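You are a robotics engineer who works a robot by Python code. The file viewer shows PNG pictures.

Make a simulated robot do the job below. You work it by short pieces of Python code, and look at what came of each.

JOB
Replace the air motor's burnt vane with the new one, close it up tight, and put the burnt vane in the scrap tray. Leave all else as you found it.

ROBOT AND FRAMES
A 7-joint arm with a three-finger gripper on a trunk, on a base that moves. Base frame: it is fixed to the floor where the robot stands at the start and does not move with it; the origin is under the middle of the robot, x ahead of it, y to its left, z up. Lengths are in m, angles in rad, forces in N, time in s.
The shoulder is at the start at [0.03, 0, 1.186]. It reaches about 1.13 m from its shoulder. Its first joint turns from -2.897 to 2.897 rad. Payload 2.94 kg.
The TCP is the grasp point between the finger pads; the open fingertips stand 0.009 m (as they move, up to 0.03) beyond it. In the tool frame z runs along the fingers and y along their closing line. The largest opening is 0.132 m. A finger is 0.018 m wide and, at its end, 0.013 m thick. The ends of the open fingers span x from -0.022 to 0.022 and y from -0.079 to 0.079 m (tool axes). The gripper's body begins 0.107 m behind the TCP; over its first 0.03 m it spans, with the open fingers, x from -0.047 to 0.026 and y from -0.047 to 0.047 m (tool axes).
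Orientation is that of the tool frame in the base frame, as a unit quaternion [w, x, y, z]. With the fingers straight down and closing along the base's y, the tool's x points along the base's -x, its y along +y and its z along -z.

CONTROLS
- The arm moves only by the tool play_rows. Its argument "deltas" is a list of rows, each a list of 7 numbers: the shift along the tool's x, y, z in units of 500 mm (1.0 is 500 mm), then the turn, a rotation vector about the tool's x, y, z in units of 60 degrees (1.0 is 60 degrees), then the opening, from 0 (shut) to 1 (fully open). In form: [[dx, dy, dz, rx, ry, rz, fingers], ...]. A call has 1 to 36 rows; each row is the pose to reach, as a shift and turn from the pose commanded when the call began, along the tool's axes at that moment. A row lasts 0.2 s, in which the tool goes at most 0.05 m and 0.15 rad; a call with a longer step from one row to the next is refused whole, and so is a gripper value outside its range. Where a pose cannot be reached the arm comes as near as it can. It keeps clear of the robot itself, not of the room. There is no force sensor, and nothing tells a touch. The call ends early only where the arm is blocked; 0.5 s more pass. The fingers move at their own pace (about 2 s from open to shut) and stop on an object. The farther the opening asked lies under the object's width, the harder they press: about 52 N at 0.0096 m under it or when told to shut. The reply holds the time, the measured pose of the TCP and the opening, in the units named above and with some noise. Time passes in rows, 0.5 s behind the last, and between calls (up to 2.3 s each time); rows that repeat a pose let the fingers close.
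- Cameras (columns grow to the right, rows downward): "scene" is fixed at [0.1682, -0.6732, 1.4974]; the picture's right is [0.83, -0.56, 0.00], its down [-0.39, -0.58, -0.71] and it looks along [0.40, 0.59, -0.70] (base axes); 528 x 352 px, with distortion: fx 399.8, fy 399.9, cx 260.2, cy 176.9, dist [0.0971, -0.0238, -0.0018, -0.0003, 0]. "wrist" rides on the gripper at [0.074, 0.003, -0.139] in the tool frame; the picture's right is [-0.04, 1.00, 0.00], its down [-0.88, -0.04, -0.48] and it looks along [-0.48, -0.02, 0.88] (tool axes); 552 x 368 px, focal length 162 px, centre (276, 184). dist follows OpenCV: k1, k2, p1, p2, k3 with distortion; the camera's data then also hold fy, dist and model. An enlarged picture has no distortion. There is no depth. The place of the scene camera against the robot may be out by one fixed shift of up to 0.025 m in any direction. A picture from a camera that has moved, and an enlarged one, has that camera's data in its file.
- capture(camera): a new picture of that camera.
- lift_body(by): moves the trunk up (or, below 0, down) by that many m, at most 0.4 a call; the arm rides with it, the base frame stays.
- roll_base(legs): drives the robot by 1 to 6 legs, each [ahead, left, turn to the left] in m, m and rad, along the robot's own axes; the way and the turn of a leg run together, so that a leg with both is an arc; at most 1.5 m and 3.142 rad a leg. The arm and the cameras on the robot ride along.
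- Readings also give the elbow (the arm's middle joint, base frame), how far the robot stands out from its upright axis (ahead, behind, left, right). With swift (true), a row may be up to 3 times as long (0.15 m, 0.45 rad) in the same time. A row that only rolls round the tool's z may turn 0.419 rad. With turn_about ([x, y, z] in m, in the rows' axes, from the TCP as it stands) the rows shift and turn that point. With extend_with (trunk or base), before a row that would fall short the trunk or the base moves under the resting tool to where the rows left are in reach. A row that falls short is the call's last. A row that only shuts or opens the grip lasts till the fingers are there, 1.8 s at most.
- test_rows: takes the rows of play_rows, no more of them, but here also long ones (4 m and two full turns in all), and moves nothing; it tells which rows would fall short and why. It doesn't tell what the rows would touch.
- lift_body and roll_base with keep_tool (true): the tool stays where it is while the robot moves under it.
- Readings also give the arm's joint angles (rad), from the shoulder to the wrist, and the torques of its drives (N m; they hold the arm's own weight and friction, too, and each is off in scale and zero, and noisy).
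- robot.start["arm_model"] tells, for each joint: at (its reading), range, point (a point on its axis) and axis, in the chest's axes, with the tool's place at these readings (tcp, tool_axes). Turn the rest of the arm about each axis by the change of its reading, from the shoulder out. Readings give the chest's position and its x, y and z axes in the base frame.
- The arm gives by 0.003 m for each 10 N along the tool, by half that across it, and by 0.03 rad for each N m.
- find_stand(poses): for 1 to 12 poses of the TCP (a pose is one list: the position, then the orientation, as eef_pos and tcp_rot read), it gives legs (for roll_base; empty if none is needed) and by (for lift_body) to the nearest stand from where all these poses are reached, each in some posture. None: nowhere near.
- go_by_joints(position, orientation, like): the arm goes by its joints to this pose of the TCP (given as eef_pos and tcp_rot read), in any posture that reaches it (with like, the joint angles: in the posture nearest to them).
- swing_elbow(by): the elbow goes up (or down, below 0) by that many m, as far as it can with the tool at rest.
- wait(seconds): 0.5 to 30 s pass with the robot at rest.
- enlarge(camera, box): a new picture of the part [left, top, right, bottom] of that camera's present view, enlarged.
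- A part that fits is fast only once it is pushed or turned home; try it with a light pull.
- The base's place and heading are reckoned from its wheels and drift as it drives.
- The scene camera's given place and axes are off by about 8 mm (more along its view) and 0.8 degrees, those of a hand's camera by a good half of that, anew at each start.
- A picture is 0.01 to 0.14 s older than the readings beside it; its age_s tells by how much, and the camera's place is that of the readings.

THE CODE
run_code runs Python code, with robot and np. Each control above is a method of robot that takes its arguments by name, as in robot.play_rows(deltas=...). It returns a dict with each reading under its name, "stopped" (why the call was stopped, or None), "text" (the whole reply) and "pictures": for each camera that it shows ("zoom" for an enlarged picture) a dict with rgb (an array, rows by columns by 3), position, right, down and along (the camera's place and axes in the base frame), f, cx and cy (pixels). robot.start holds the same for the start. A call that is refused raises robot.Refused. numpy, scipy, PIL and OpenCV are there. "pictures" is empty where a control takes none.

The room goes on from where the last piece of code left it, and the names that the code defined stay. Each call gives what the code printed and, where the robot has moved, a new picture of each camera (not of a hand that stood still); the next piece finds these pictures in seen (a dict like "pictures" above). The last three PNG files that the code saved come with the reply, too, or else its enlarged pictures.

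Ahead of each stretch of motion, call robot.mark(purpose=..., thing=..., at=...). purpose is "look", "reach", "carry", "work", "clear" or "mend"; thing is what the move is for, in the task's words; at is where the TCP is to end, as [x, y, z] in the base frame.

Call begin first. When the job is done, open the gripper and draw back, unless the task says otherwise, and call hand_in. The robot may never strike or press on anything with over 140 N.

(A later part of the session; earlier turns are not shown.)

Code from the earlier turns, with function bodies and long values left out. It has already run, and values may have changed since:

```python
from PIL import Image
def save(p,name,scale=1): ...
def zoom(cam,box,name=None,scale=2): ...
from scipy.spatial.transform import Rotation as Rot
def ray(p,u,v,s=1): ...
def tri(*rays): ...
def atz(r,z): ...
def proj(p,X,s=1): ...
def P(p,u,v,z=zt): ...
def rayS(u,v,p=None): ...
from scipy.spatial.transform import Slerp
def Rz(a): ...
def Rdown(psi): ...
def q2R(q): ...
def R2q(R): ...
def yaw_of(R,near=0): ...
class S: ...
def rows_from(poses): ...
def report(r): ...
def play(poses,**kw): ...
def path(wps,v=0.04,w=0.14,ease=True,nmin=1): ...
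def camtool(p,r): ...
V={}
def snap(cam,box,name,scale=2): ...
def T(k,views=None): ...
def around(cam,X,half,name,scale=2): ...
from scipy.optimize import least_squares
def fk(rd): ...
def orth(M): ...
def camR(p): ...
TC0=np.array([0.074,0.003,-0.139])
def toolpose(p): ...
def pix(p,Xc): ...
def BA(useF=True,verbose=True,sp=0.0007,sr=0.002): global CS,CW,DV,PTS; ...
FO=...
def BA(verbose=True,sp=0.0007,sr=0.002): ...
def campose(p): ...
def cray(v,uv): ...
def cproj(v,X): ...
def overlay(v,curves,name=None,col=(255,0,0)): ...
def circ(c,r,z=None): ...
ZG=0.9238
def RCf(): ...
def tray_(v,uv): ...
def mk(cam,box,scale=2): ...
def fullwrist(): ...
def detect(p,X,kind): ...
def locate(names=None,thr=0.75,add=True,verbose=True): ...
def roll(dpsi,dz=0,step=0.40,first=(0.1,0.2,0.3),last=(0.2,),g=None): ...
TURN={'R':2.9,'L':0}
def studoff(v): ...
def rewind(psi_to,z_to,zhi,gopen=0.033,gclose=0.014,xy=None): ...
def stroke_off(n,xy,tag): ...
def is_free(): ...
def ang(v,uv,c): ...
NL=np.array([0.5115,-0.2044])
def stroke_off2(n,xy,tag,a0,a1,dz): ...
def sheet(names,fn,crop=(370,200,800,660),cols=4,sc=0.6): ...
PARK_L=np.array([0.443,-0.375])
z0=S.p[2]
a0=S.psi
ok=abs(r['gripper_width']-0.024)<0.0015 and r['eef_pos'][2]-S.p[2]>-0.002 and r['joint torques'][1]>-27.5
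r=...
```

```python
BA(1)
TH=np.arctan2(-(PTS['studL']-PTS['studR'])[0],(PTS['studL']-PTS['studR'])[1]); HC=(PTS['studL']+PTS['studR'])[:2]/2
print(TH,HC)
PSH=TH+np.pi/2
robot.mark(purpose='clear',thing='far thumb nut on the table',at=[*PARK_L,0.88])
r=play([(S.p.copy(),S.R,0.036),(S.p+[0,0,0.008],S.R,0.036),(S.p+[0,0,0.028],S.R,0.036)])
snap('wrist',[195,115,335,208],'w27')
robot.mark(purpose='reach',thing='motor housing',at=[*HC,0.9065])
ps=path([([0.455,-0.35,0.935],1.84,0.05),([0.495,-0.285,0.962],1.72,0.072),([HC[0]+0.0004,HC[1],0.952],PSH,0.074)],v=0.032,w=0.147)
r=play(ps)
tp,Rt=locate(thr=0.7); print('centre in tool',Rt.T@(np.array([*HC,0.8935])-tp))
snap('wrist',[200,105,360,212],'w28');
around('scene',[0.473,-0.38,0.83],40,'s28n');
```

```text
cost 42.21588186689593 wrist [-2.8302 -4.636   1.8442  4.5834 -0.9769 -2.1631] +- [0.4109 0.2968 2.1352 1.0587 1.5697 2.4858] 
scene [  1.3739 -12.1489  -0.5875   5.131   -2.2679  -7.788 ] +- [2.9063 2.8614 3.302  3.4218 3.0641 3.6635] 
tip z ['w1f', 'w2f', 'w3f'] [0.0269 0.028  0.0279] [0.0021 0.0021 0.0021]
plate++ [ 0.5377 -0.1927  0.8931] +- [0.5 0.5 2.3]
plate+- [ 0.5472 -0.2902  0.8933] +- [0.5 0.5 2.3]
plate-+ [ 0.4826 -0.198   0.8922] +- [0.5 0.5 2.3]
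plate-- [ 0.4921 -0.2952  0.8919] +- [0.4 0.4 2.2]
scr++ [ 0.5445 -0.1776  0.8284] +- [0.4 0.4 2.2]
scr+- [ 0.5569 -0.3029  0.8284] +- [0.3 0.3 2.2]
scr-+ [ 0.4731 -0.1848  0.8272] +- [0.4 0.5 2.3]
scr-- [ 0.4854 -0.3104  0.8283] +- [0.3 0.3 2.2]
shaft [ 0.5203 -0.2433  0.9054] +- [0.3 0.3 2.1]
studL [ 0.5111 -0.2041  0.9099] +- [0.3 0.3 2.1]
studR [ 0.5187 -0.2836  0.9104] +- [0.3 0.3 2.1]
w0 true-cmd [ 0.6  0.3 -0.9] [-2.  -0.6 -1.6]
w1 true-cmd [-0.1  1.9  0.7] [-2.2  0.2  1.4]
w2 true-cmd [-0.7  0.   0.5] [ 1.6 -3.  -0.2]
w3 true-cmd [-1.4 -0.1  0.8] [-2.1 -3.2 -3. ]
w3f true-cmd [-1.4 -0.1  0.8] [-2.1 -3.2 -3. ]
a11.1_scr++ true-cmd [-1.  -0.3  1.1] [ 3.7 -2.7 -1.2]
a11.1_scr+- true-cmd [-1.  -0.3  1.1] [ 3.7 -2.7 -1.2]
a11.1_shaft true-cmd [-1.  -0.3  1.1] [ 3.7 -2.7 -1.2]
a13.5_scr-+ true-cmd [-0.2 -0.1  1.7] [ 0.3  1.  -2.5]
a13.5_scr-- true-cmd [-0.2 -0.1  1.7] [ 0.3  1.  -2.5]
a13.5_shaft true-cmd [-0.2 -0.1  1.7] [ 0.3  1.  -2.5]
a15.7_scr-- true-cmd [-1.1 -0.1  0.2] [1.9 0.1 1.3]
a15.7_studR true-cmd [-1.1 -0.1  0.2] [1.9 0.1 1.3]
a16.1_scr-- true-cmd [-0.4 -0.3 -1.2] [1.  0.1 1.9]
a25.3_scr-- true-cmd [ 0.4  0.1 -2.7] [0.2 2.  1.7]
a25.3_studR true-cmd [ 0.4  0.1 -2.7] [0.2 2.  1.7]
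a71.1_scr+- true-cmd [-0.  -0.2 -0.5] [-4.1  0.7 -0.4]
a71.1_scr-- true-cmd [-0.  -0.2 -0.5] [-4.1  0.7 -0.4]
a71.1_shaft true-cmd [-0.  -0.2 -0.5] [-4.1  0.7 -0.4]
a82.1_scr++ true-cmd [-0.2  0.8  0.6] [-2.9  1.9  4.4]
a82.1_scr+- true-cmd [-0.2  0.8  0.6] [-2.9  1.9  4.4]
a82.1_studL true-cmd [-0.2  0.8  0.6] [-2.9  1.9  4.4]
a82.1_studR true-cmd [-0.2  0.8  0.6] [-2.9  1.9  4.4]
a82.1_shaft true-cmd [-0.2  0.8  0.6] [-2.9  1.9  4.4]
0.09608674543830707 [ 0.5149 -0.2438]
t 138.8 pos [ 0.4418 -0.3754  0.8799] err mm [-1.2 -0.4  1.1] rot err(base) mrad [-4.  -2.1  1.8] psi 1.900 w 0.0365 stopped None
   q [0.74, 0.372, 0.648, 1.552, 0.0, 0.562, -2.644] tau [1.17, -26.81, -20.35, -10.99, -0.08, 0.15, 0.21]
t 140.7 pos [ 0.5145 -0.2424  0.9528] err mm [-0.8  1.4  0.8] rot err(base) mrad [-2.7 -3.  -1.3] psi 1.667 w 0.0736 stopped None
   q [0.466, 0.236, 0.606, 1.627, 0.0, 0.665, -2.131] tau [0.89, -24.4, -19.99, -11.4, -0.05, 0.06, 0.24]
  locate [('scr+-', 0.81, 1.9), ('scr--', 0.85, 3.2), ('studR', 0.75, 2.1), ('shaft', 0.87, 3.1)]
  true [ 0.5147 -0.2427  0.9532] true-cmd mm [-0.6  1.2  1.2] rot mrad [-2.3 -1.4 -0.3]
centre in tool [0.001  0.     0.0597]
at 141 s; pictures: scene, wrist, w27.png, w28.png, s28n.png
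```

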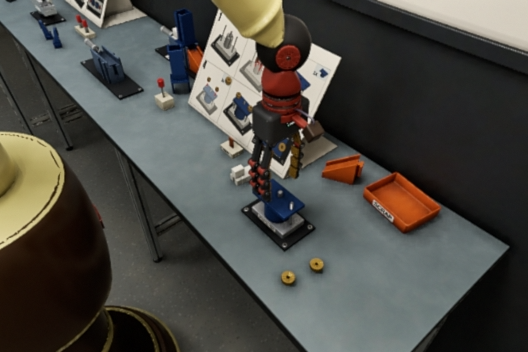

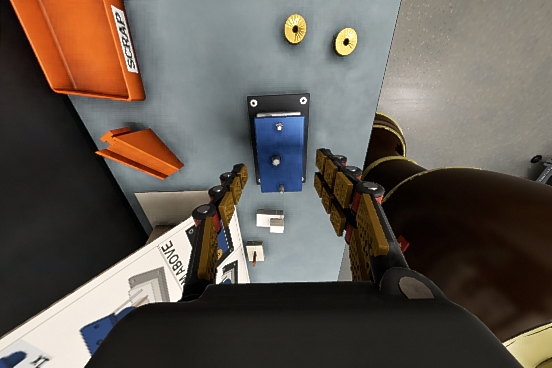

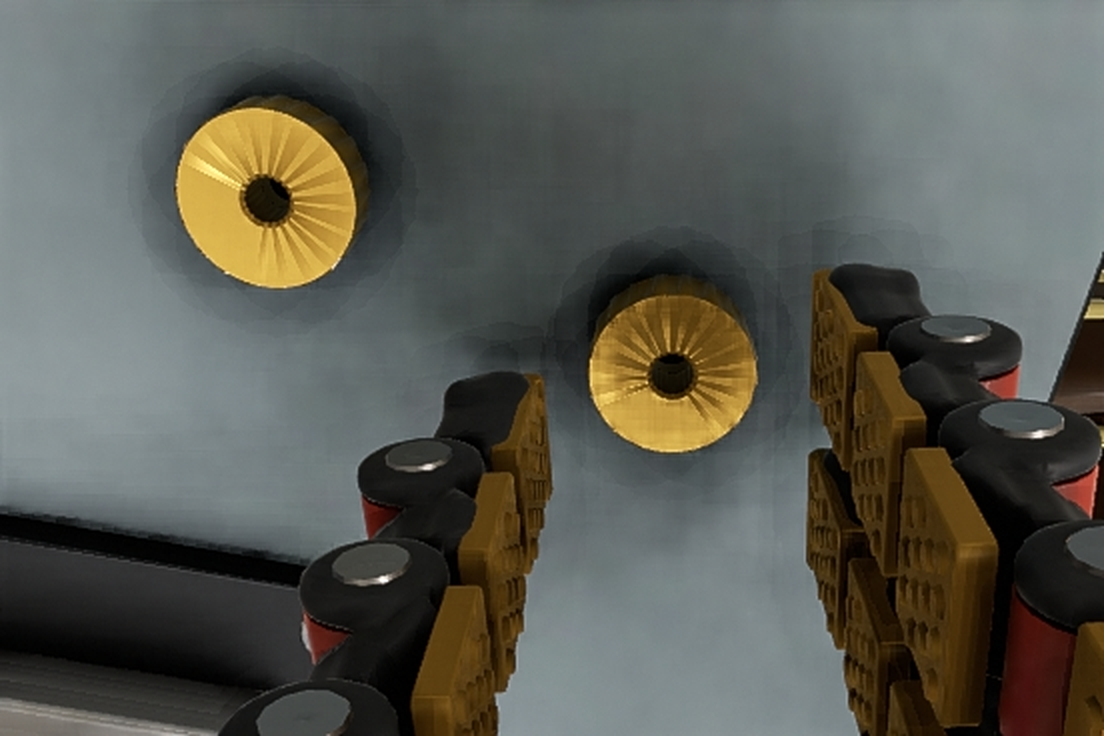

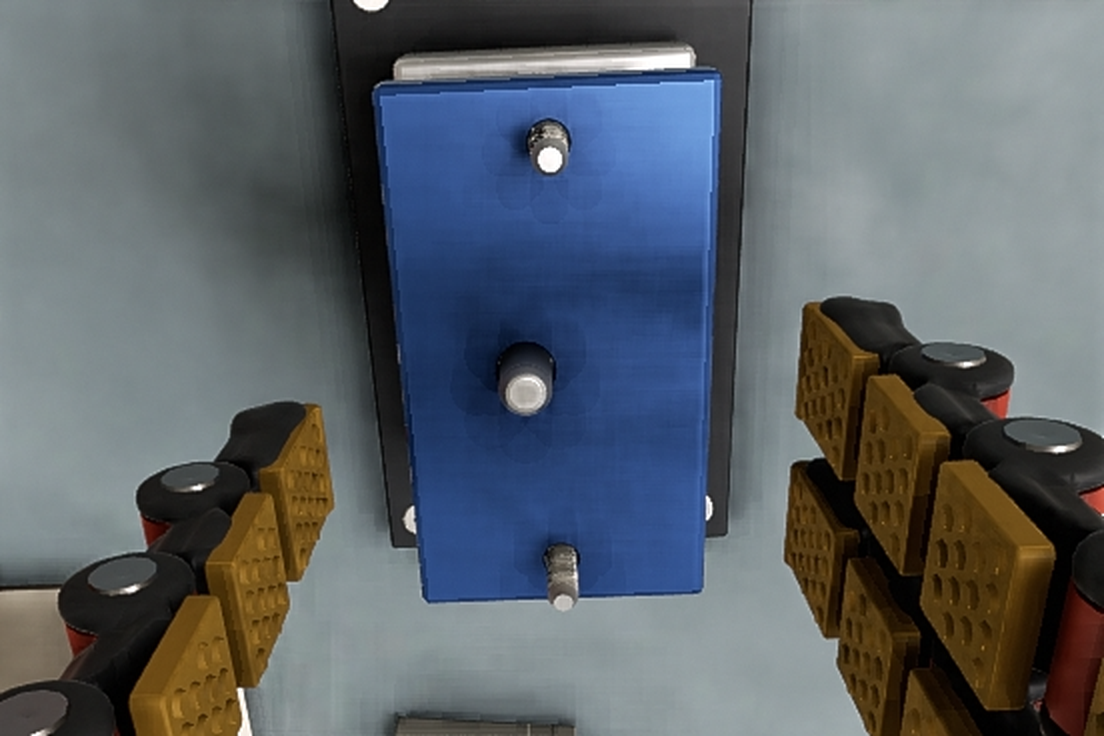

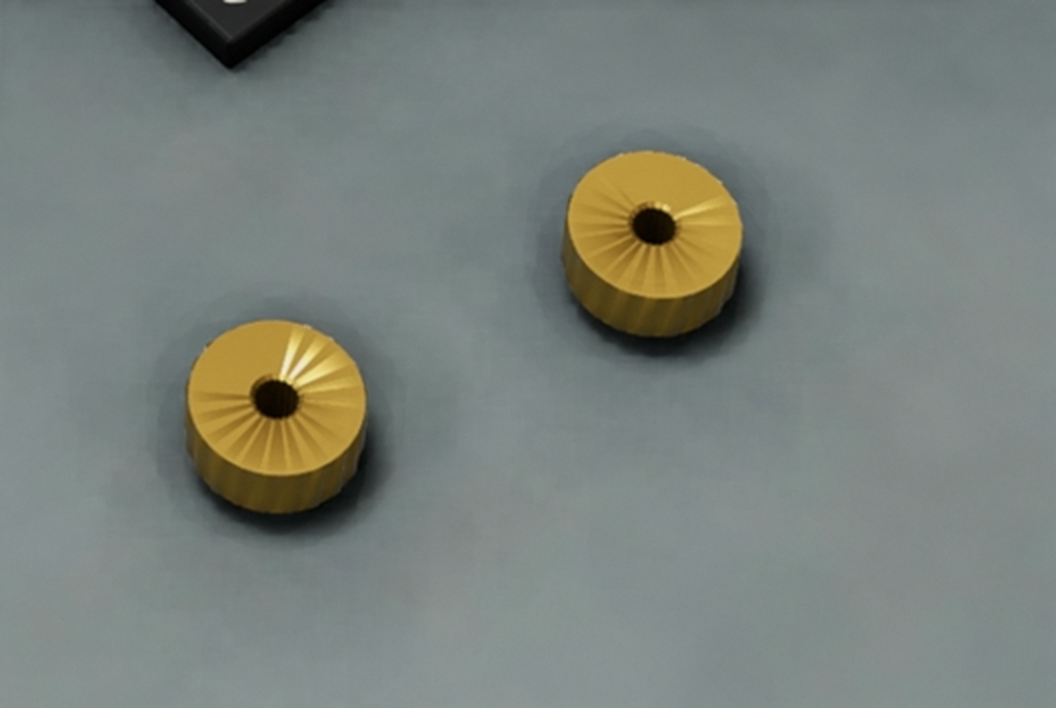

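```python
snap('wrist',[235,215,295,275],'w28v')
HG=np.array([HC[0]+0.0005,HC[1]-0.0005]); ZH=0.906
ps=[(np.array([*HG,z]),Rdown(PSH),g) for z,g in ((0.942,0.072),(0.926,0.070),(0.912,0.068),(ZH,0.066),(ZH,0.044))]
r=play(ps)
tp,Rt=locate(thr=0.7); print('centre in tool',Rt.T@(np.array([*HC,0.8935])-tp))
snap('wrist',[200,105,360,212],'w29');
around('scene',[*HC,0.87],45,'s29');
```

```text
t 142.9 pos [ 0.5152 -0.2436  0.9059] err mm [-0.2  0.7 -0.1] rot err(base) mrad [ 3.  -2.7  0.2] psi 1.667 w 0.0576 stopped None
   q [0.468, 0.302, 0.642, 1.604, 0.003, 0.588, -2.138] tau [0.83, -24.92, -19.97, -10.71, 0.03, 0.0, 0.16]
  locate [('scr+-', 0.79, 1.6), ('scr--', 0.85, 3.6), ('studR', 0.75, 3.7), ('shaft', 0.8, 3.2)]
  true [ 0.5148 -0.2433  0.9061] true-cmd mm [-0.6  1.1  0.1] rot mrad [-0.4 -1.9  0.8]
centre in tool [ 0.0006 -0.      0.0126]
at 143 s; pictures: scene, wrist, w28v.png, w29.png, s29.png
```

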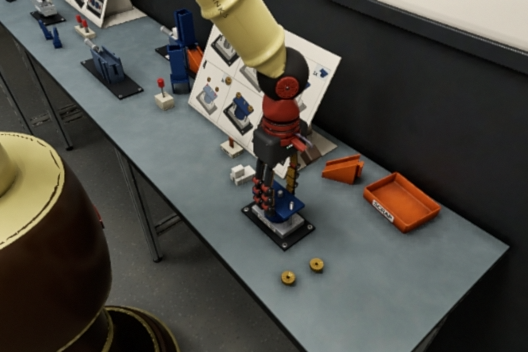

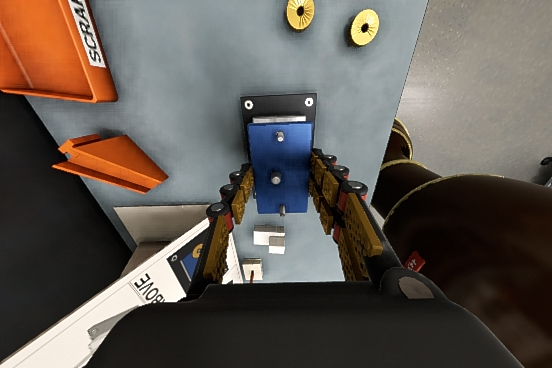

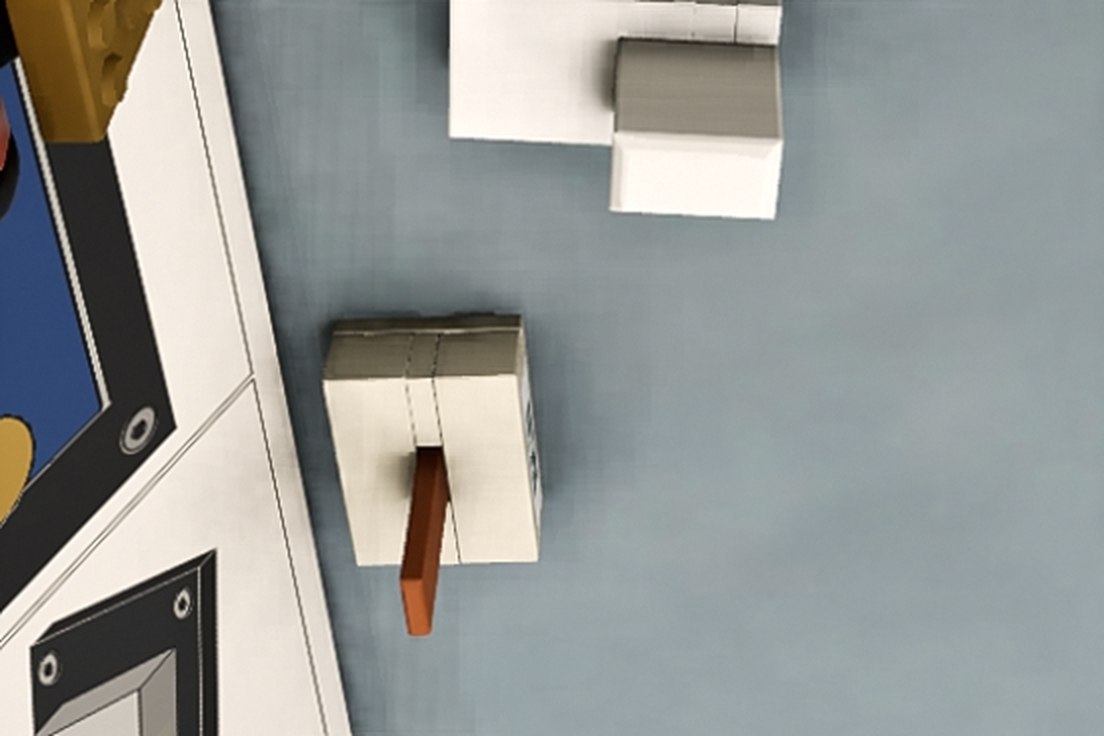

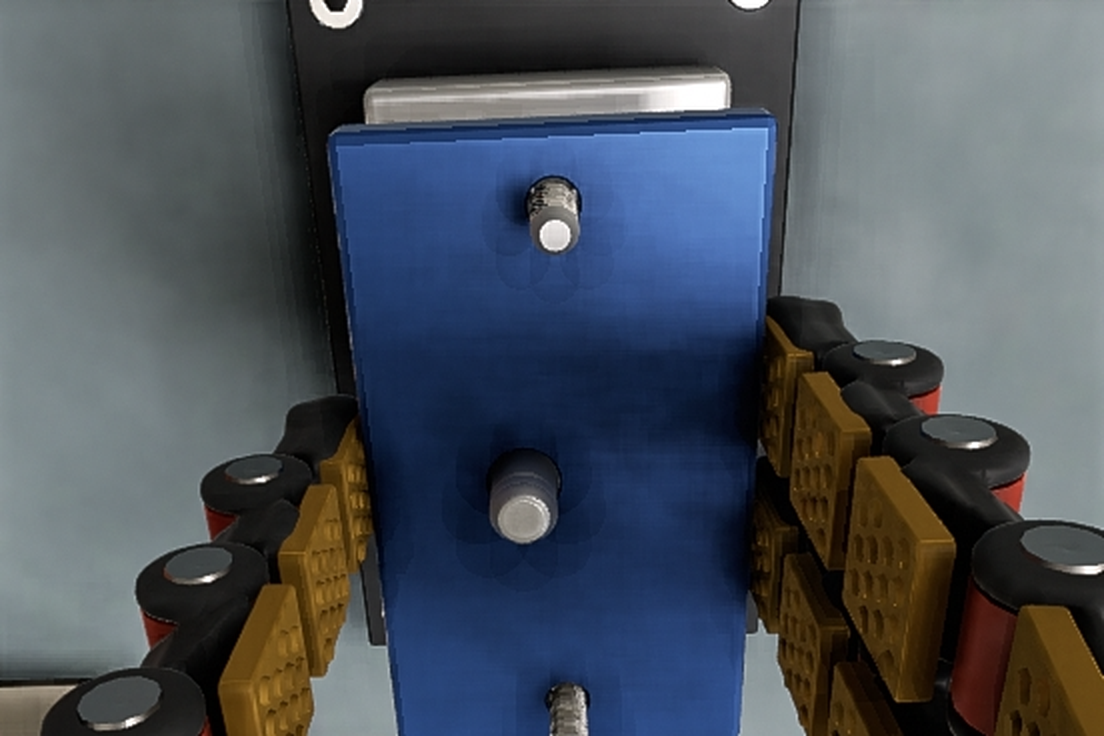

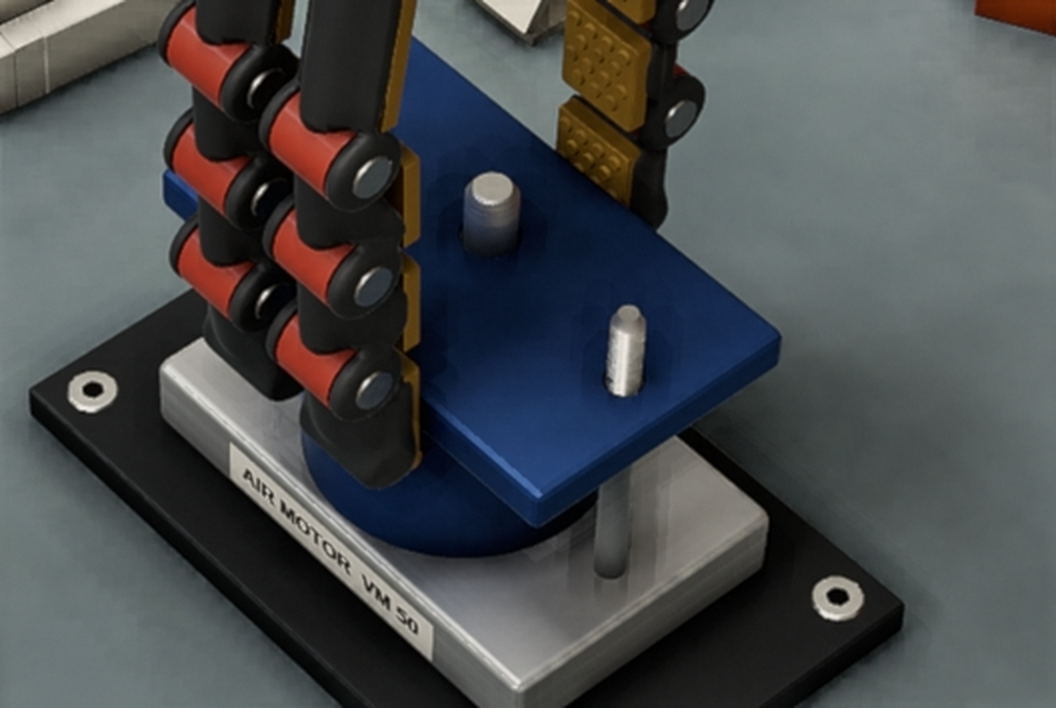

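```python
PARK_H=np.array([0.605,-0.405])
robot.mark(purpose='carry',thing='motor housing off the studs to the table',at=[*PARK_H,0.882])
HG2=HG+[0,0.0003]
r=play([(np.array([*HG2,ZH+d]),Rdown(PSH),0.044) for d in (0.002,0.006,0.011,0.017,0.024,0.030)])
tp,Rt=locate(['scr++','scr+-','scr-+','scr--'],thr=0.7)
snap('wrist',[200,105,360,212],'w30');
around('scene',[*HC,0.875],45,'s30');
```

```text
t 144.5 pos [ 0.5141 -0.2427  0.9363] err mm [-1.3  1.3  0.3] rot err(base) mrad [ 3.  -2.7  0.2] psi 1.667 w 0.0576 stopped None
   q [0.469, 0.26, 0.62, 1.62, 0.005, 0.639, -2.14] tau [1.36, -26.23, -21.54, -11.86, -0.28, 0.28, 0.16]
  locate [('scr+-', 0.8, 2.0), ('scr--', 0.85, 2.2)]
  true [ 0.5139 -0.2439  0.9354] true-cmd mm [-1.5  0.1 -0.6] rot mrad [1.7 0.1 1.7]
at 145 s; pictures: scene, wrist, w30.png, s30.png
```

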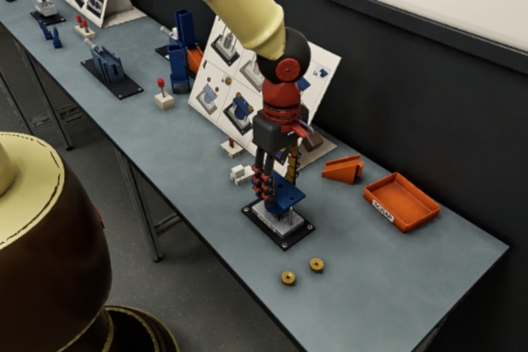

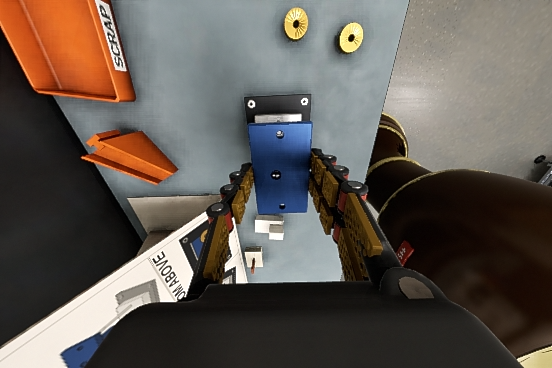

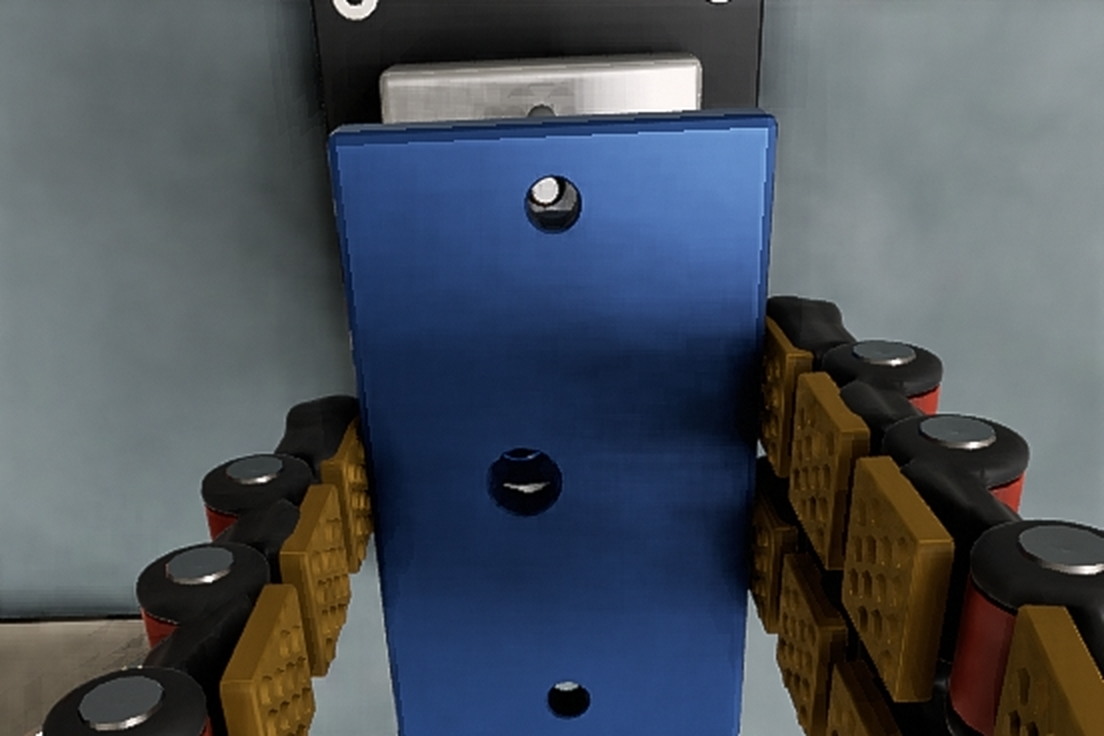

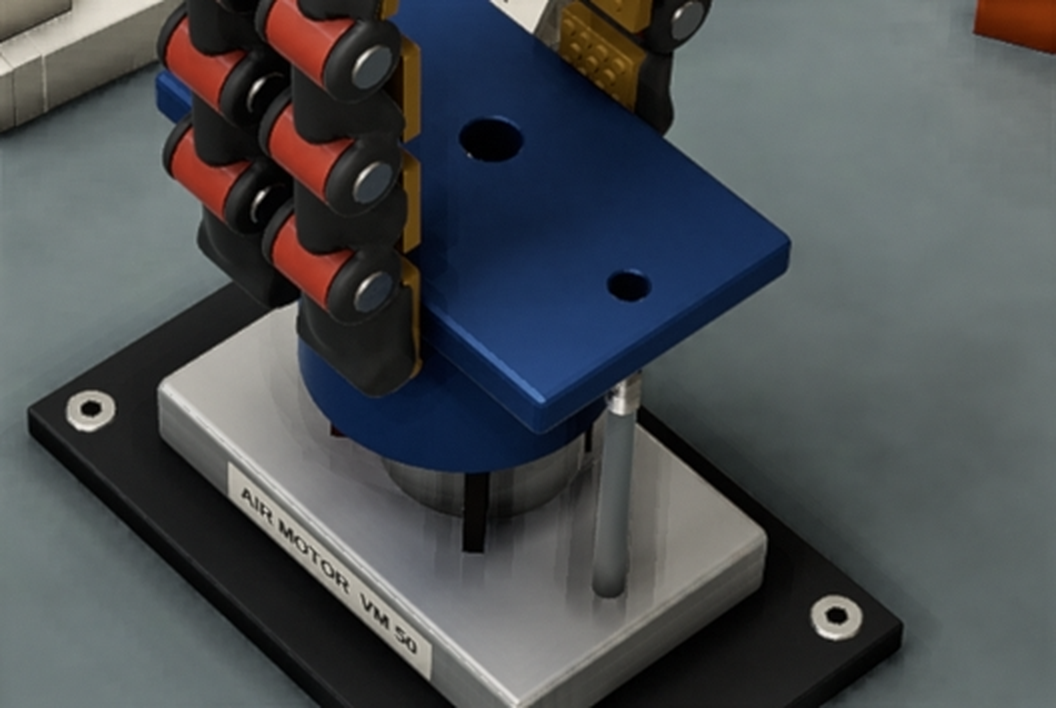

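```python
HG3=HG2+[0.0008,0]
ps=[(np.array([*HG3,z]),Rdown(PSH),0.044) for z in (0.941,0.950,0.961,0.973,0.985,0.995,1.000)]
ps+=[(np.array(p),Rdown(PSH),0.044) for p in ([0.520,-0.252,1.003],[0.534,-0.276,1.003],[0.553,-0.31,1.0],[0.573,-0.346,0.992],[0.590,-0.378,0.972],[0.601,-0.398,0.945],[*PARK_H,0.918],[*PARK_H,0.898],[*PARK_H,0.887],[*PARK_H,0.8815])]
r=play(ps)
around('scene',[0.52,-0.243,0.87],40,'s31');
around('scene',[*PARK_H,0.85],45,'s31h');
snap('wrist',[200,105,360,212],'w31');
```

```text
t 148.4 pos [ 0.6037 -0.4046  0.8825] err mm [-1.3  0.4  1. ] rot err(base) mrad [ 3.  -2.7  0.2] psi 1.667 w 0.0576 stopped None
   q [0.618, 0.698, 0.468, 1.155, 0.003, 0.813, -2.286] tau [0.74, -35.3, -24.8, -13.79, -0.17, 0.14, 0.23]
at 148 s; pictures: scene, wrist, s31.png, s31h.png, w31.png
```

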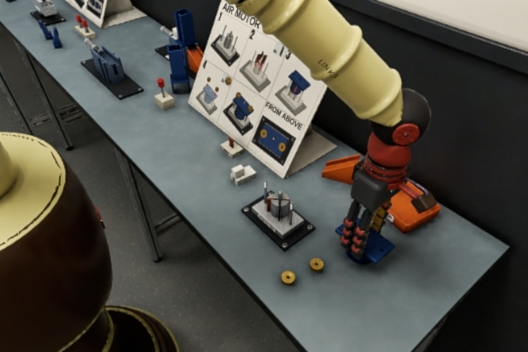

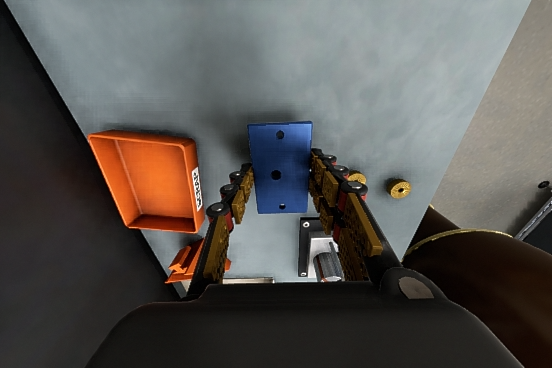

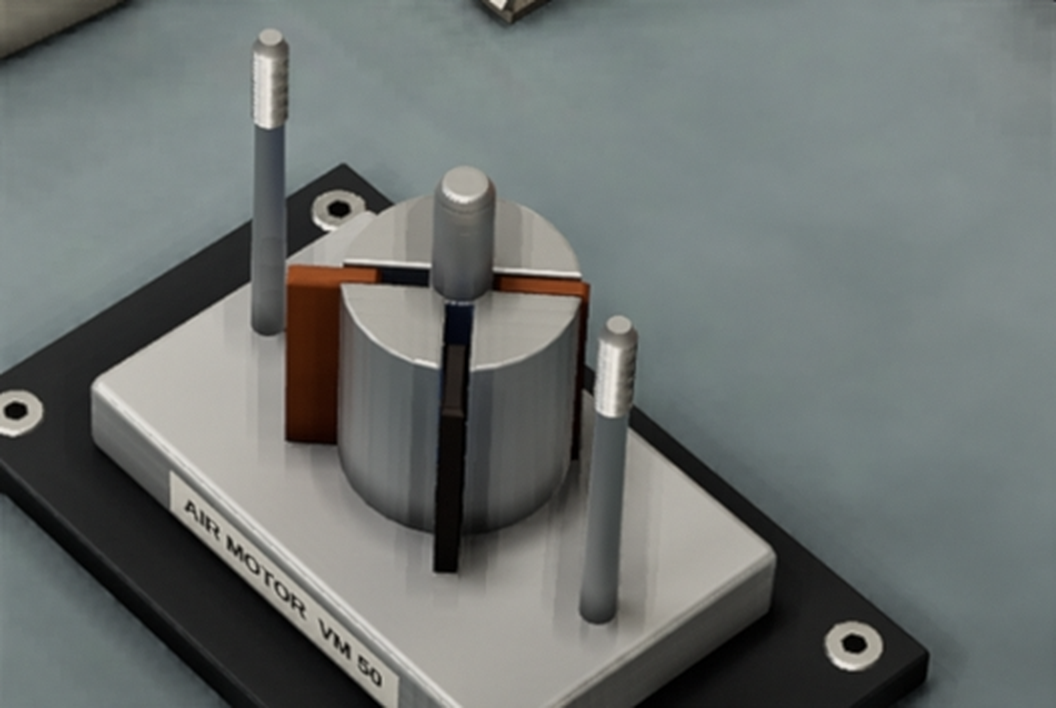

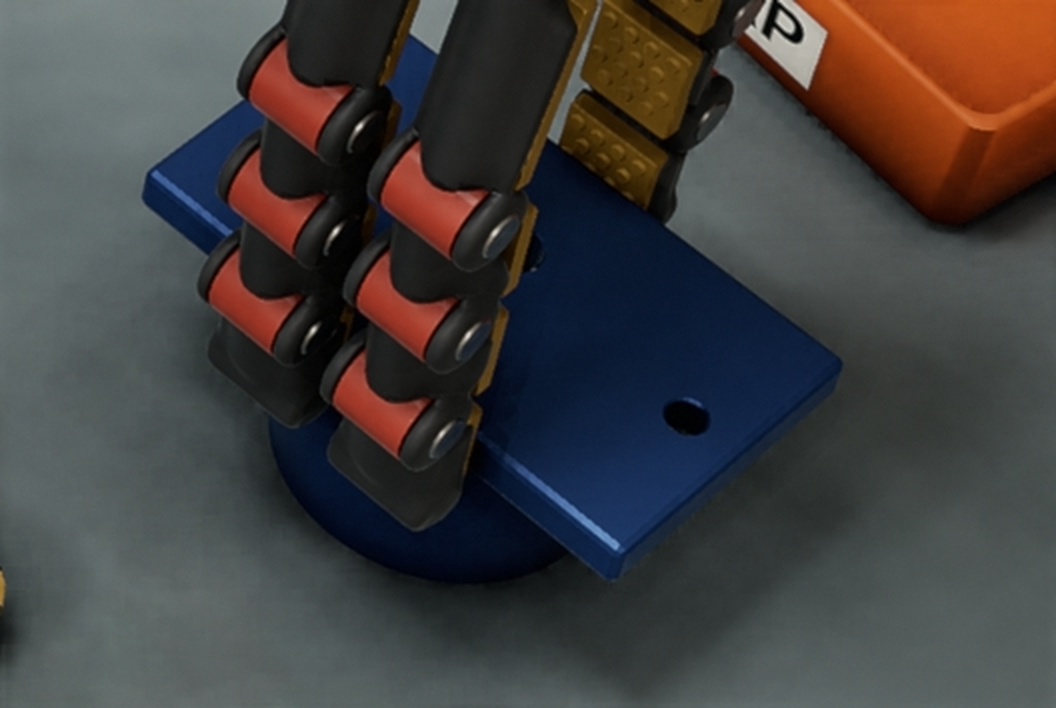

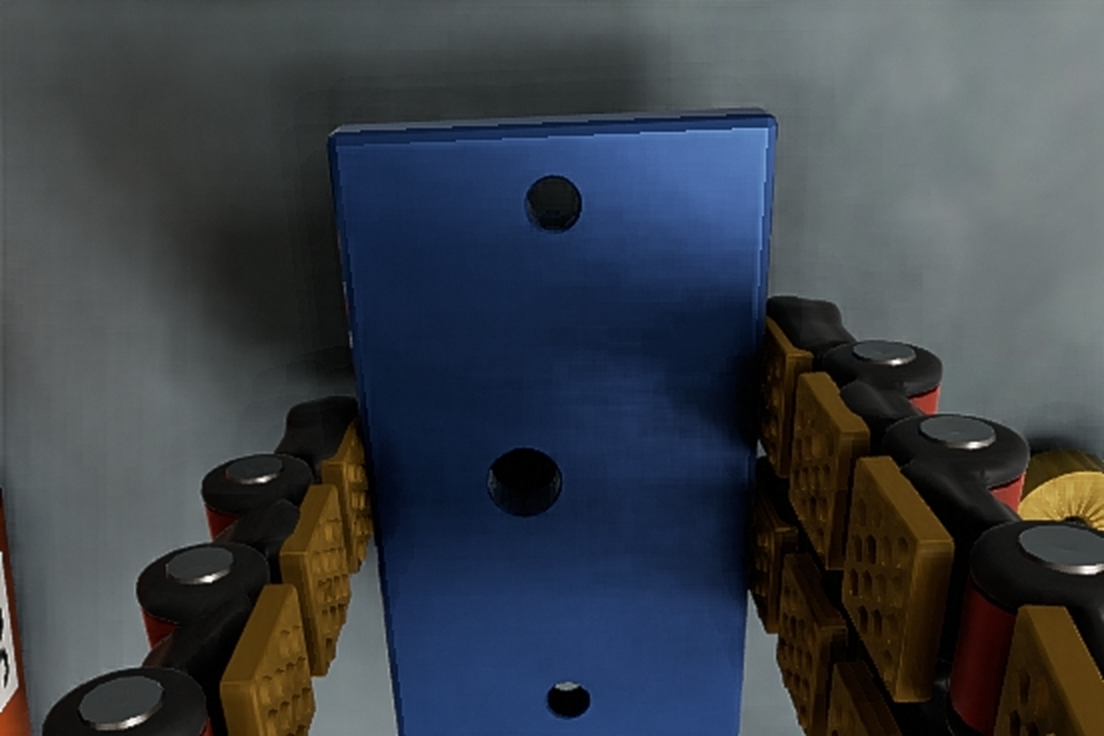

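```python
around('scene',[0.515,-0.248,0.87],22,'s32');
snap('wrist',[285,215,377,276.3],'w32');
sh=PTS['shaft']
for z in (0.884,0.886,0.888):
    print(z,'burnt outer top',atz(cray('s31',(452,413)),z),'inner top',atz(cray('s31',(456,345)),z),'rotor front',atz(cray('s31',(456,371)),z)-sh)
print('burnt bottom',atz(cray('s31',(434,572)),0.8445),atz(cray('s31',(457,573)),0.8445))
print('left vane bottom',atz(cray('s31',(286,440)),0.8445))
```

```text
0.884 burnt outer top [ 0.5025 -0.2655  0.884 ] inner top [ 0.5113 -0.2546  0.884 ] rotor front [-0.0122 -0.0156 -0.0214]
0.886 burnt outer top [ 0.5014 -0.2669  0.886 ] inner top [ 0.5102 -0.256   0.886 ] rotor front [-0.0133 -0.017  -0.0194]
0.888 burnt outer top [ 0.5003 -0.2682  0.888 ] inner top [ 0.5091 -0.2574  0.888 ] rotor front [-0.0144 -0.0184 -0.0174]
burnt bottom [ 0.5019 -0.2637  0.8445] [ 0.5047 -0.2659  0.8445]
left vane bottom [ 0.4983 -0.2279  0.8445]
at 148 s; pictures: s32.png, w32.png
```

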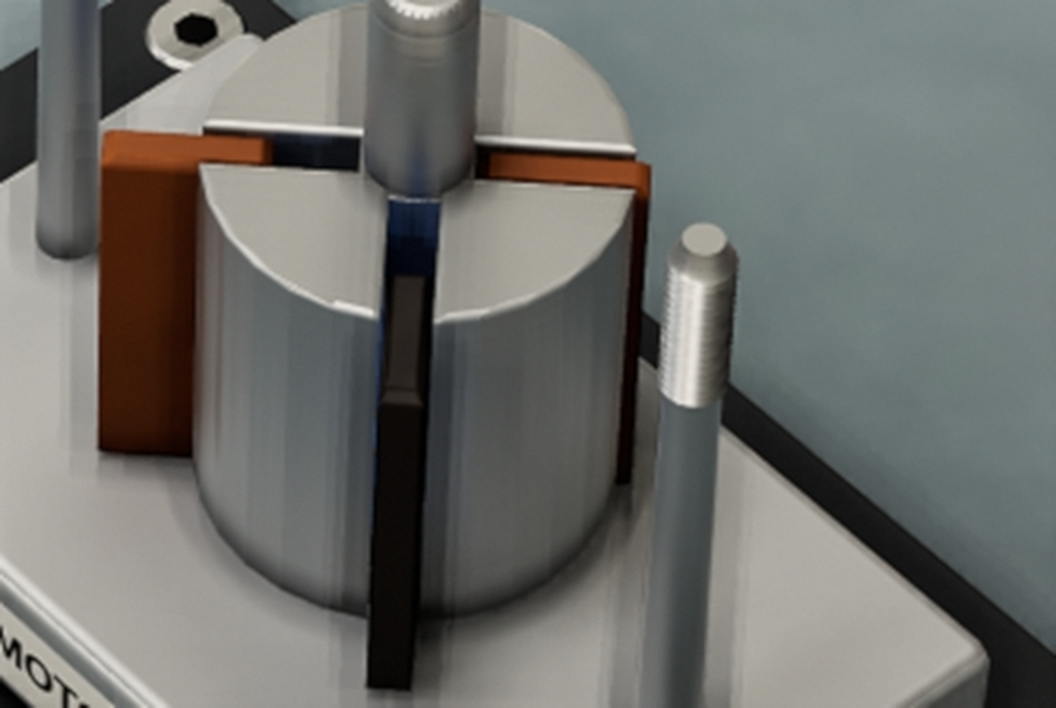

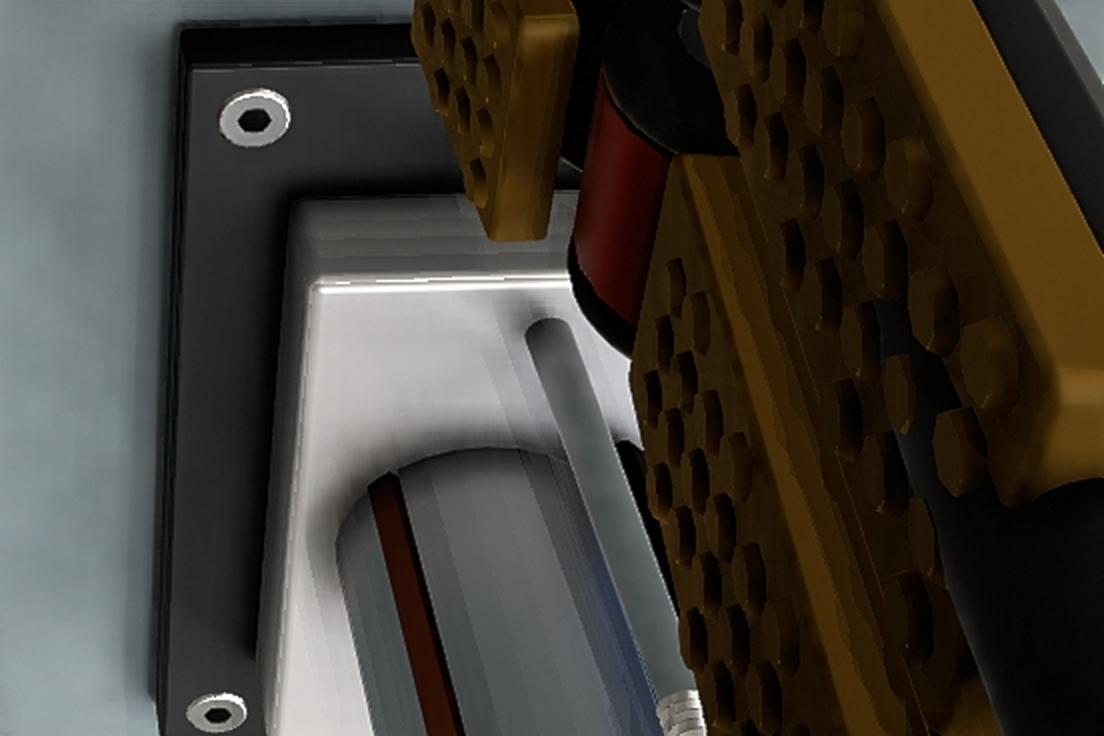

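```python
for n,b in (('g2',[100,130,300,320]),('g3',[320,130,500,300])):
    p=zoom('wrist',b); q=dict(V['w0']); q.update(f=p['f'],cx=p['cx'],cy=p['cy'],rgb=None); V[n]=q
# tip length from the pad corners, with the present camera fit
def tipz(v,obs,w):
    def res(z):
        return np.concatenate([pix(V[v],RCf().T@(np.array([fx,sd*w/2,z[0]])-TC0-CW[:3]))-uv for fx,sd,uv in obs])
    s=least_squares(res,[0.02],x_scale=1e-3); return round(s.x[0],4),np.round(s.fun,1)
print('open',tipz('g2',[(0.009,-1,(604,165)),(-0.009,-1,(618,218))],0.132),tipz('g3',[(0.022,1,(304,105)),(0.004,1,(291,173)),(-0.004,1,(285,215)),(-0.022,1,(274,275))],0.132))
print('13.6',tipz('w14',[(0.009,-1,(497,380)),(-0.009,-1,(504,527)),(0.022,1,(624,254)),(0.004,1,(624,418)),(-0.004,1,(626,485)),(-0.022,1,(627,620))],0.0136))
print('38',tipz('w3f',[f[1:] for f in FO if f[0]=='w3f'],0.0384))
print('74',tipz('w28',[(0.009,-1,(321,407)),(-0.009,-1,(334,501)),(0.022,1,(804,306)),(0.004,1,(795,413)),(-0.004,1,(791,464)),(-0.022,1,(784,560))],0.0736))
sh=PTS['shaft']; AV=np.radians(-128.3)
def vane_box(c,a,r0,r1,z0,z1,t):
    u=np.array([np.cos(a),np.sin(a),0]);n=np.array([-u[1],u[0],0]);c=np.array([c[0],c[1],0]);out=[]
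    for z in (z0,z1): out.append(np.array([c+u*r+n*s*t/2+[0,0,z] for r,s in ((r0,1),(r1,1),(r1,-1),(r0,-1),(r0,1))]))
    for r in (r0,r1):
        for s in (1,-1): out.append(np.array([c+u*r+n*s*t/2+[0,0,z] for z in (z0,z1)]))
    return out
overlay('s32',[circ(sh,0.019,0.883),circ(sh,0.019,0.8445),circ(sh,0.005,0.883)]+vane_box(sh,AV,0.0127,0.0274,0.8445,0.883,0.004)+vane_box(sh,AV-np.pi/2,0.0122,0.0269,0.8445,0.883,0.004)[:2]+vane_box(sh,AV+np.pi/2,0.0057,0.0204,0.8445,0.883,0.004)[1:2])
def ik(p,R,q0):
    rd=dict(S.last)
    def res(q):
        rd['joint angles']=q; pp,RR=fk(rd)
        return np.concatenate([(pp-p)*100,Rot.from_matrix(RR@R.T).as_rotvec()*30,(q-q0)*0.05])
    return least_squares(res,q0).x
def Rside(psi,alpha): return Rdown(psi)@Rot.from_rotvec([0,-(np.pi/2-alpha),0]).as_matrix()
PSV=AV+np.pi; AL=np.radians(24); RV=Rside(PSV,AL); print(PSV,RV)
uo=np.array([np.cos(AV),np.sin(AV),0])
tipc=np.array([sh[0],sh[1],0.883])+uo*0.020+RV[:,0]*0.010
PV=tipc-RV[:,2]*0.027; print(tipc,PV)
q=np.array(S.last['joint angles']); sl=Slerp([0,1],Rot.from_matrix([S.R,RV]))
for t in np.linspace(0,1,9):
    q=ik(S.p*(1-t)+PV*t+[0,0,0.08*np.sin(np.pi*t)],sl(t).as_matrix(),q); print(np.round(q,2))
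print(robot.test_rows(deltas=rows_from([(S.p*(1-t)+PV*t+[0,0,0.08*np.sin(np.pi*t)],sl(t).as_matrix(),0.02) for t in np.linspace(0,1,13)[1:]]))['text'])
```

```text
open (np.float64(0.0072), array([ 1.5, -3.3,  2.7,  5.7])) (np.float64(0.0074), array([ 0.1, -2.5, -1.7,  7.1, -1.7, -3.1, -3.4,  3.3]))
13.6 (np.float64(0.0264), array([ 0. , -3. ,  0.3,  1.3, -0.6, -1. ,  0.8, -2. , -0.6, -1.6, -0.4,  5.1]))
38 (np.float64(0.0281), array([ 1.5, -3.6,  1.1,  2.2, -0.6, -2.5,  0. ,  3.8, -0.8, -1. , -0.6,  1.2]))
74 (np.float64(0.0258), array([ 1.3, -3.7,  2.4,  5.5, -1. , -2.6, -0.9,  3.2, -0.7, -1.1, -1.4,  0.9]))
0.9023352232810682 [[-0.2521 -0.7848  0.5662]
 [-0.3192  0.6198  0.7169]
 [-0.9135  0.     -0.4067]]
[ 0.5054 -0.2622  0.8739] [ 0.4901 -0.2816  0.8848]
[ 0.62  0.71  0.46  1.14  0.    0.82 -2.29]
[ 0.67  0.66  0.46  1.18  0.18  0.9  -2.37]
[ 0.72  0.61  0.47  1.22  0.34  0.97 -2.42]
[ 0.77  0.57  0.48  1.26  0.48  1.04 -2.47]
[ 0.82  0.55  0.5   1.3   0.62  1.1  -2.51]
[ 0.87  0.55  0.54  1.34  0.76  1.15 -2.57]
[ 0.91  0.57  0.58  1.37  0.89  1.19 -2.63]
[ 0.96  0.62  0.63  1.38  1.01  1.24 -2.7 ]
[ 1.    0.69  0.68  1.38  1.11  1.3  -2.77]
every row is in reach
at 148 s; pictures: scene, wrist, s32_o.png
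```

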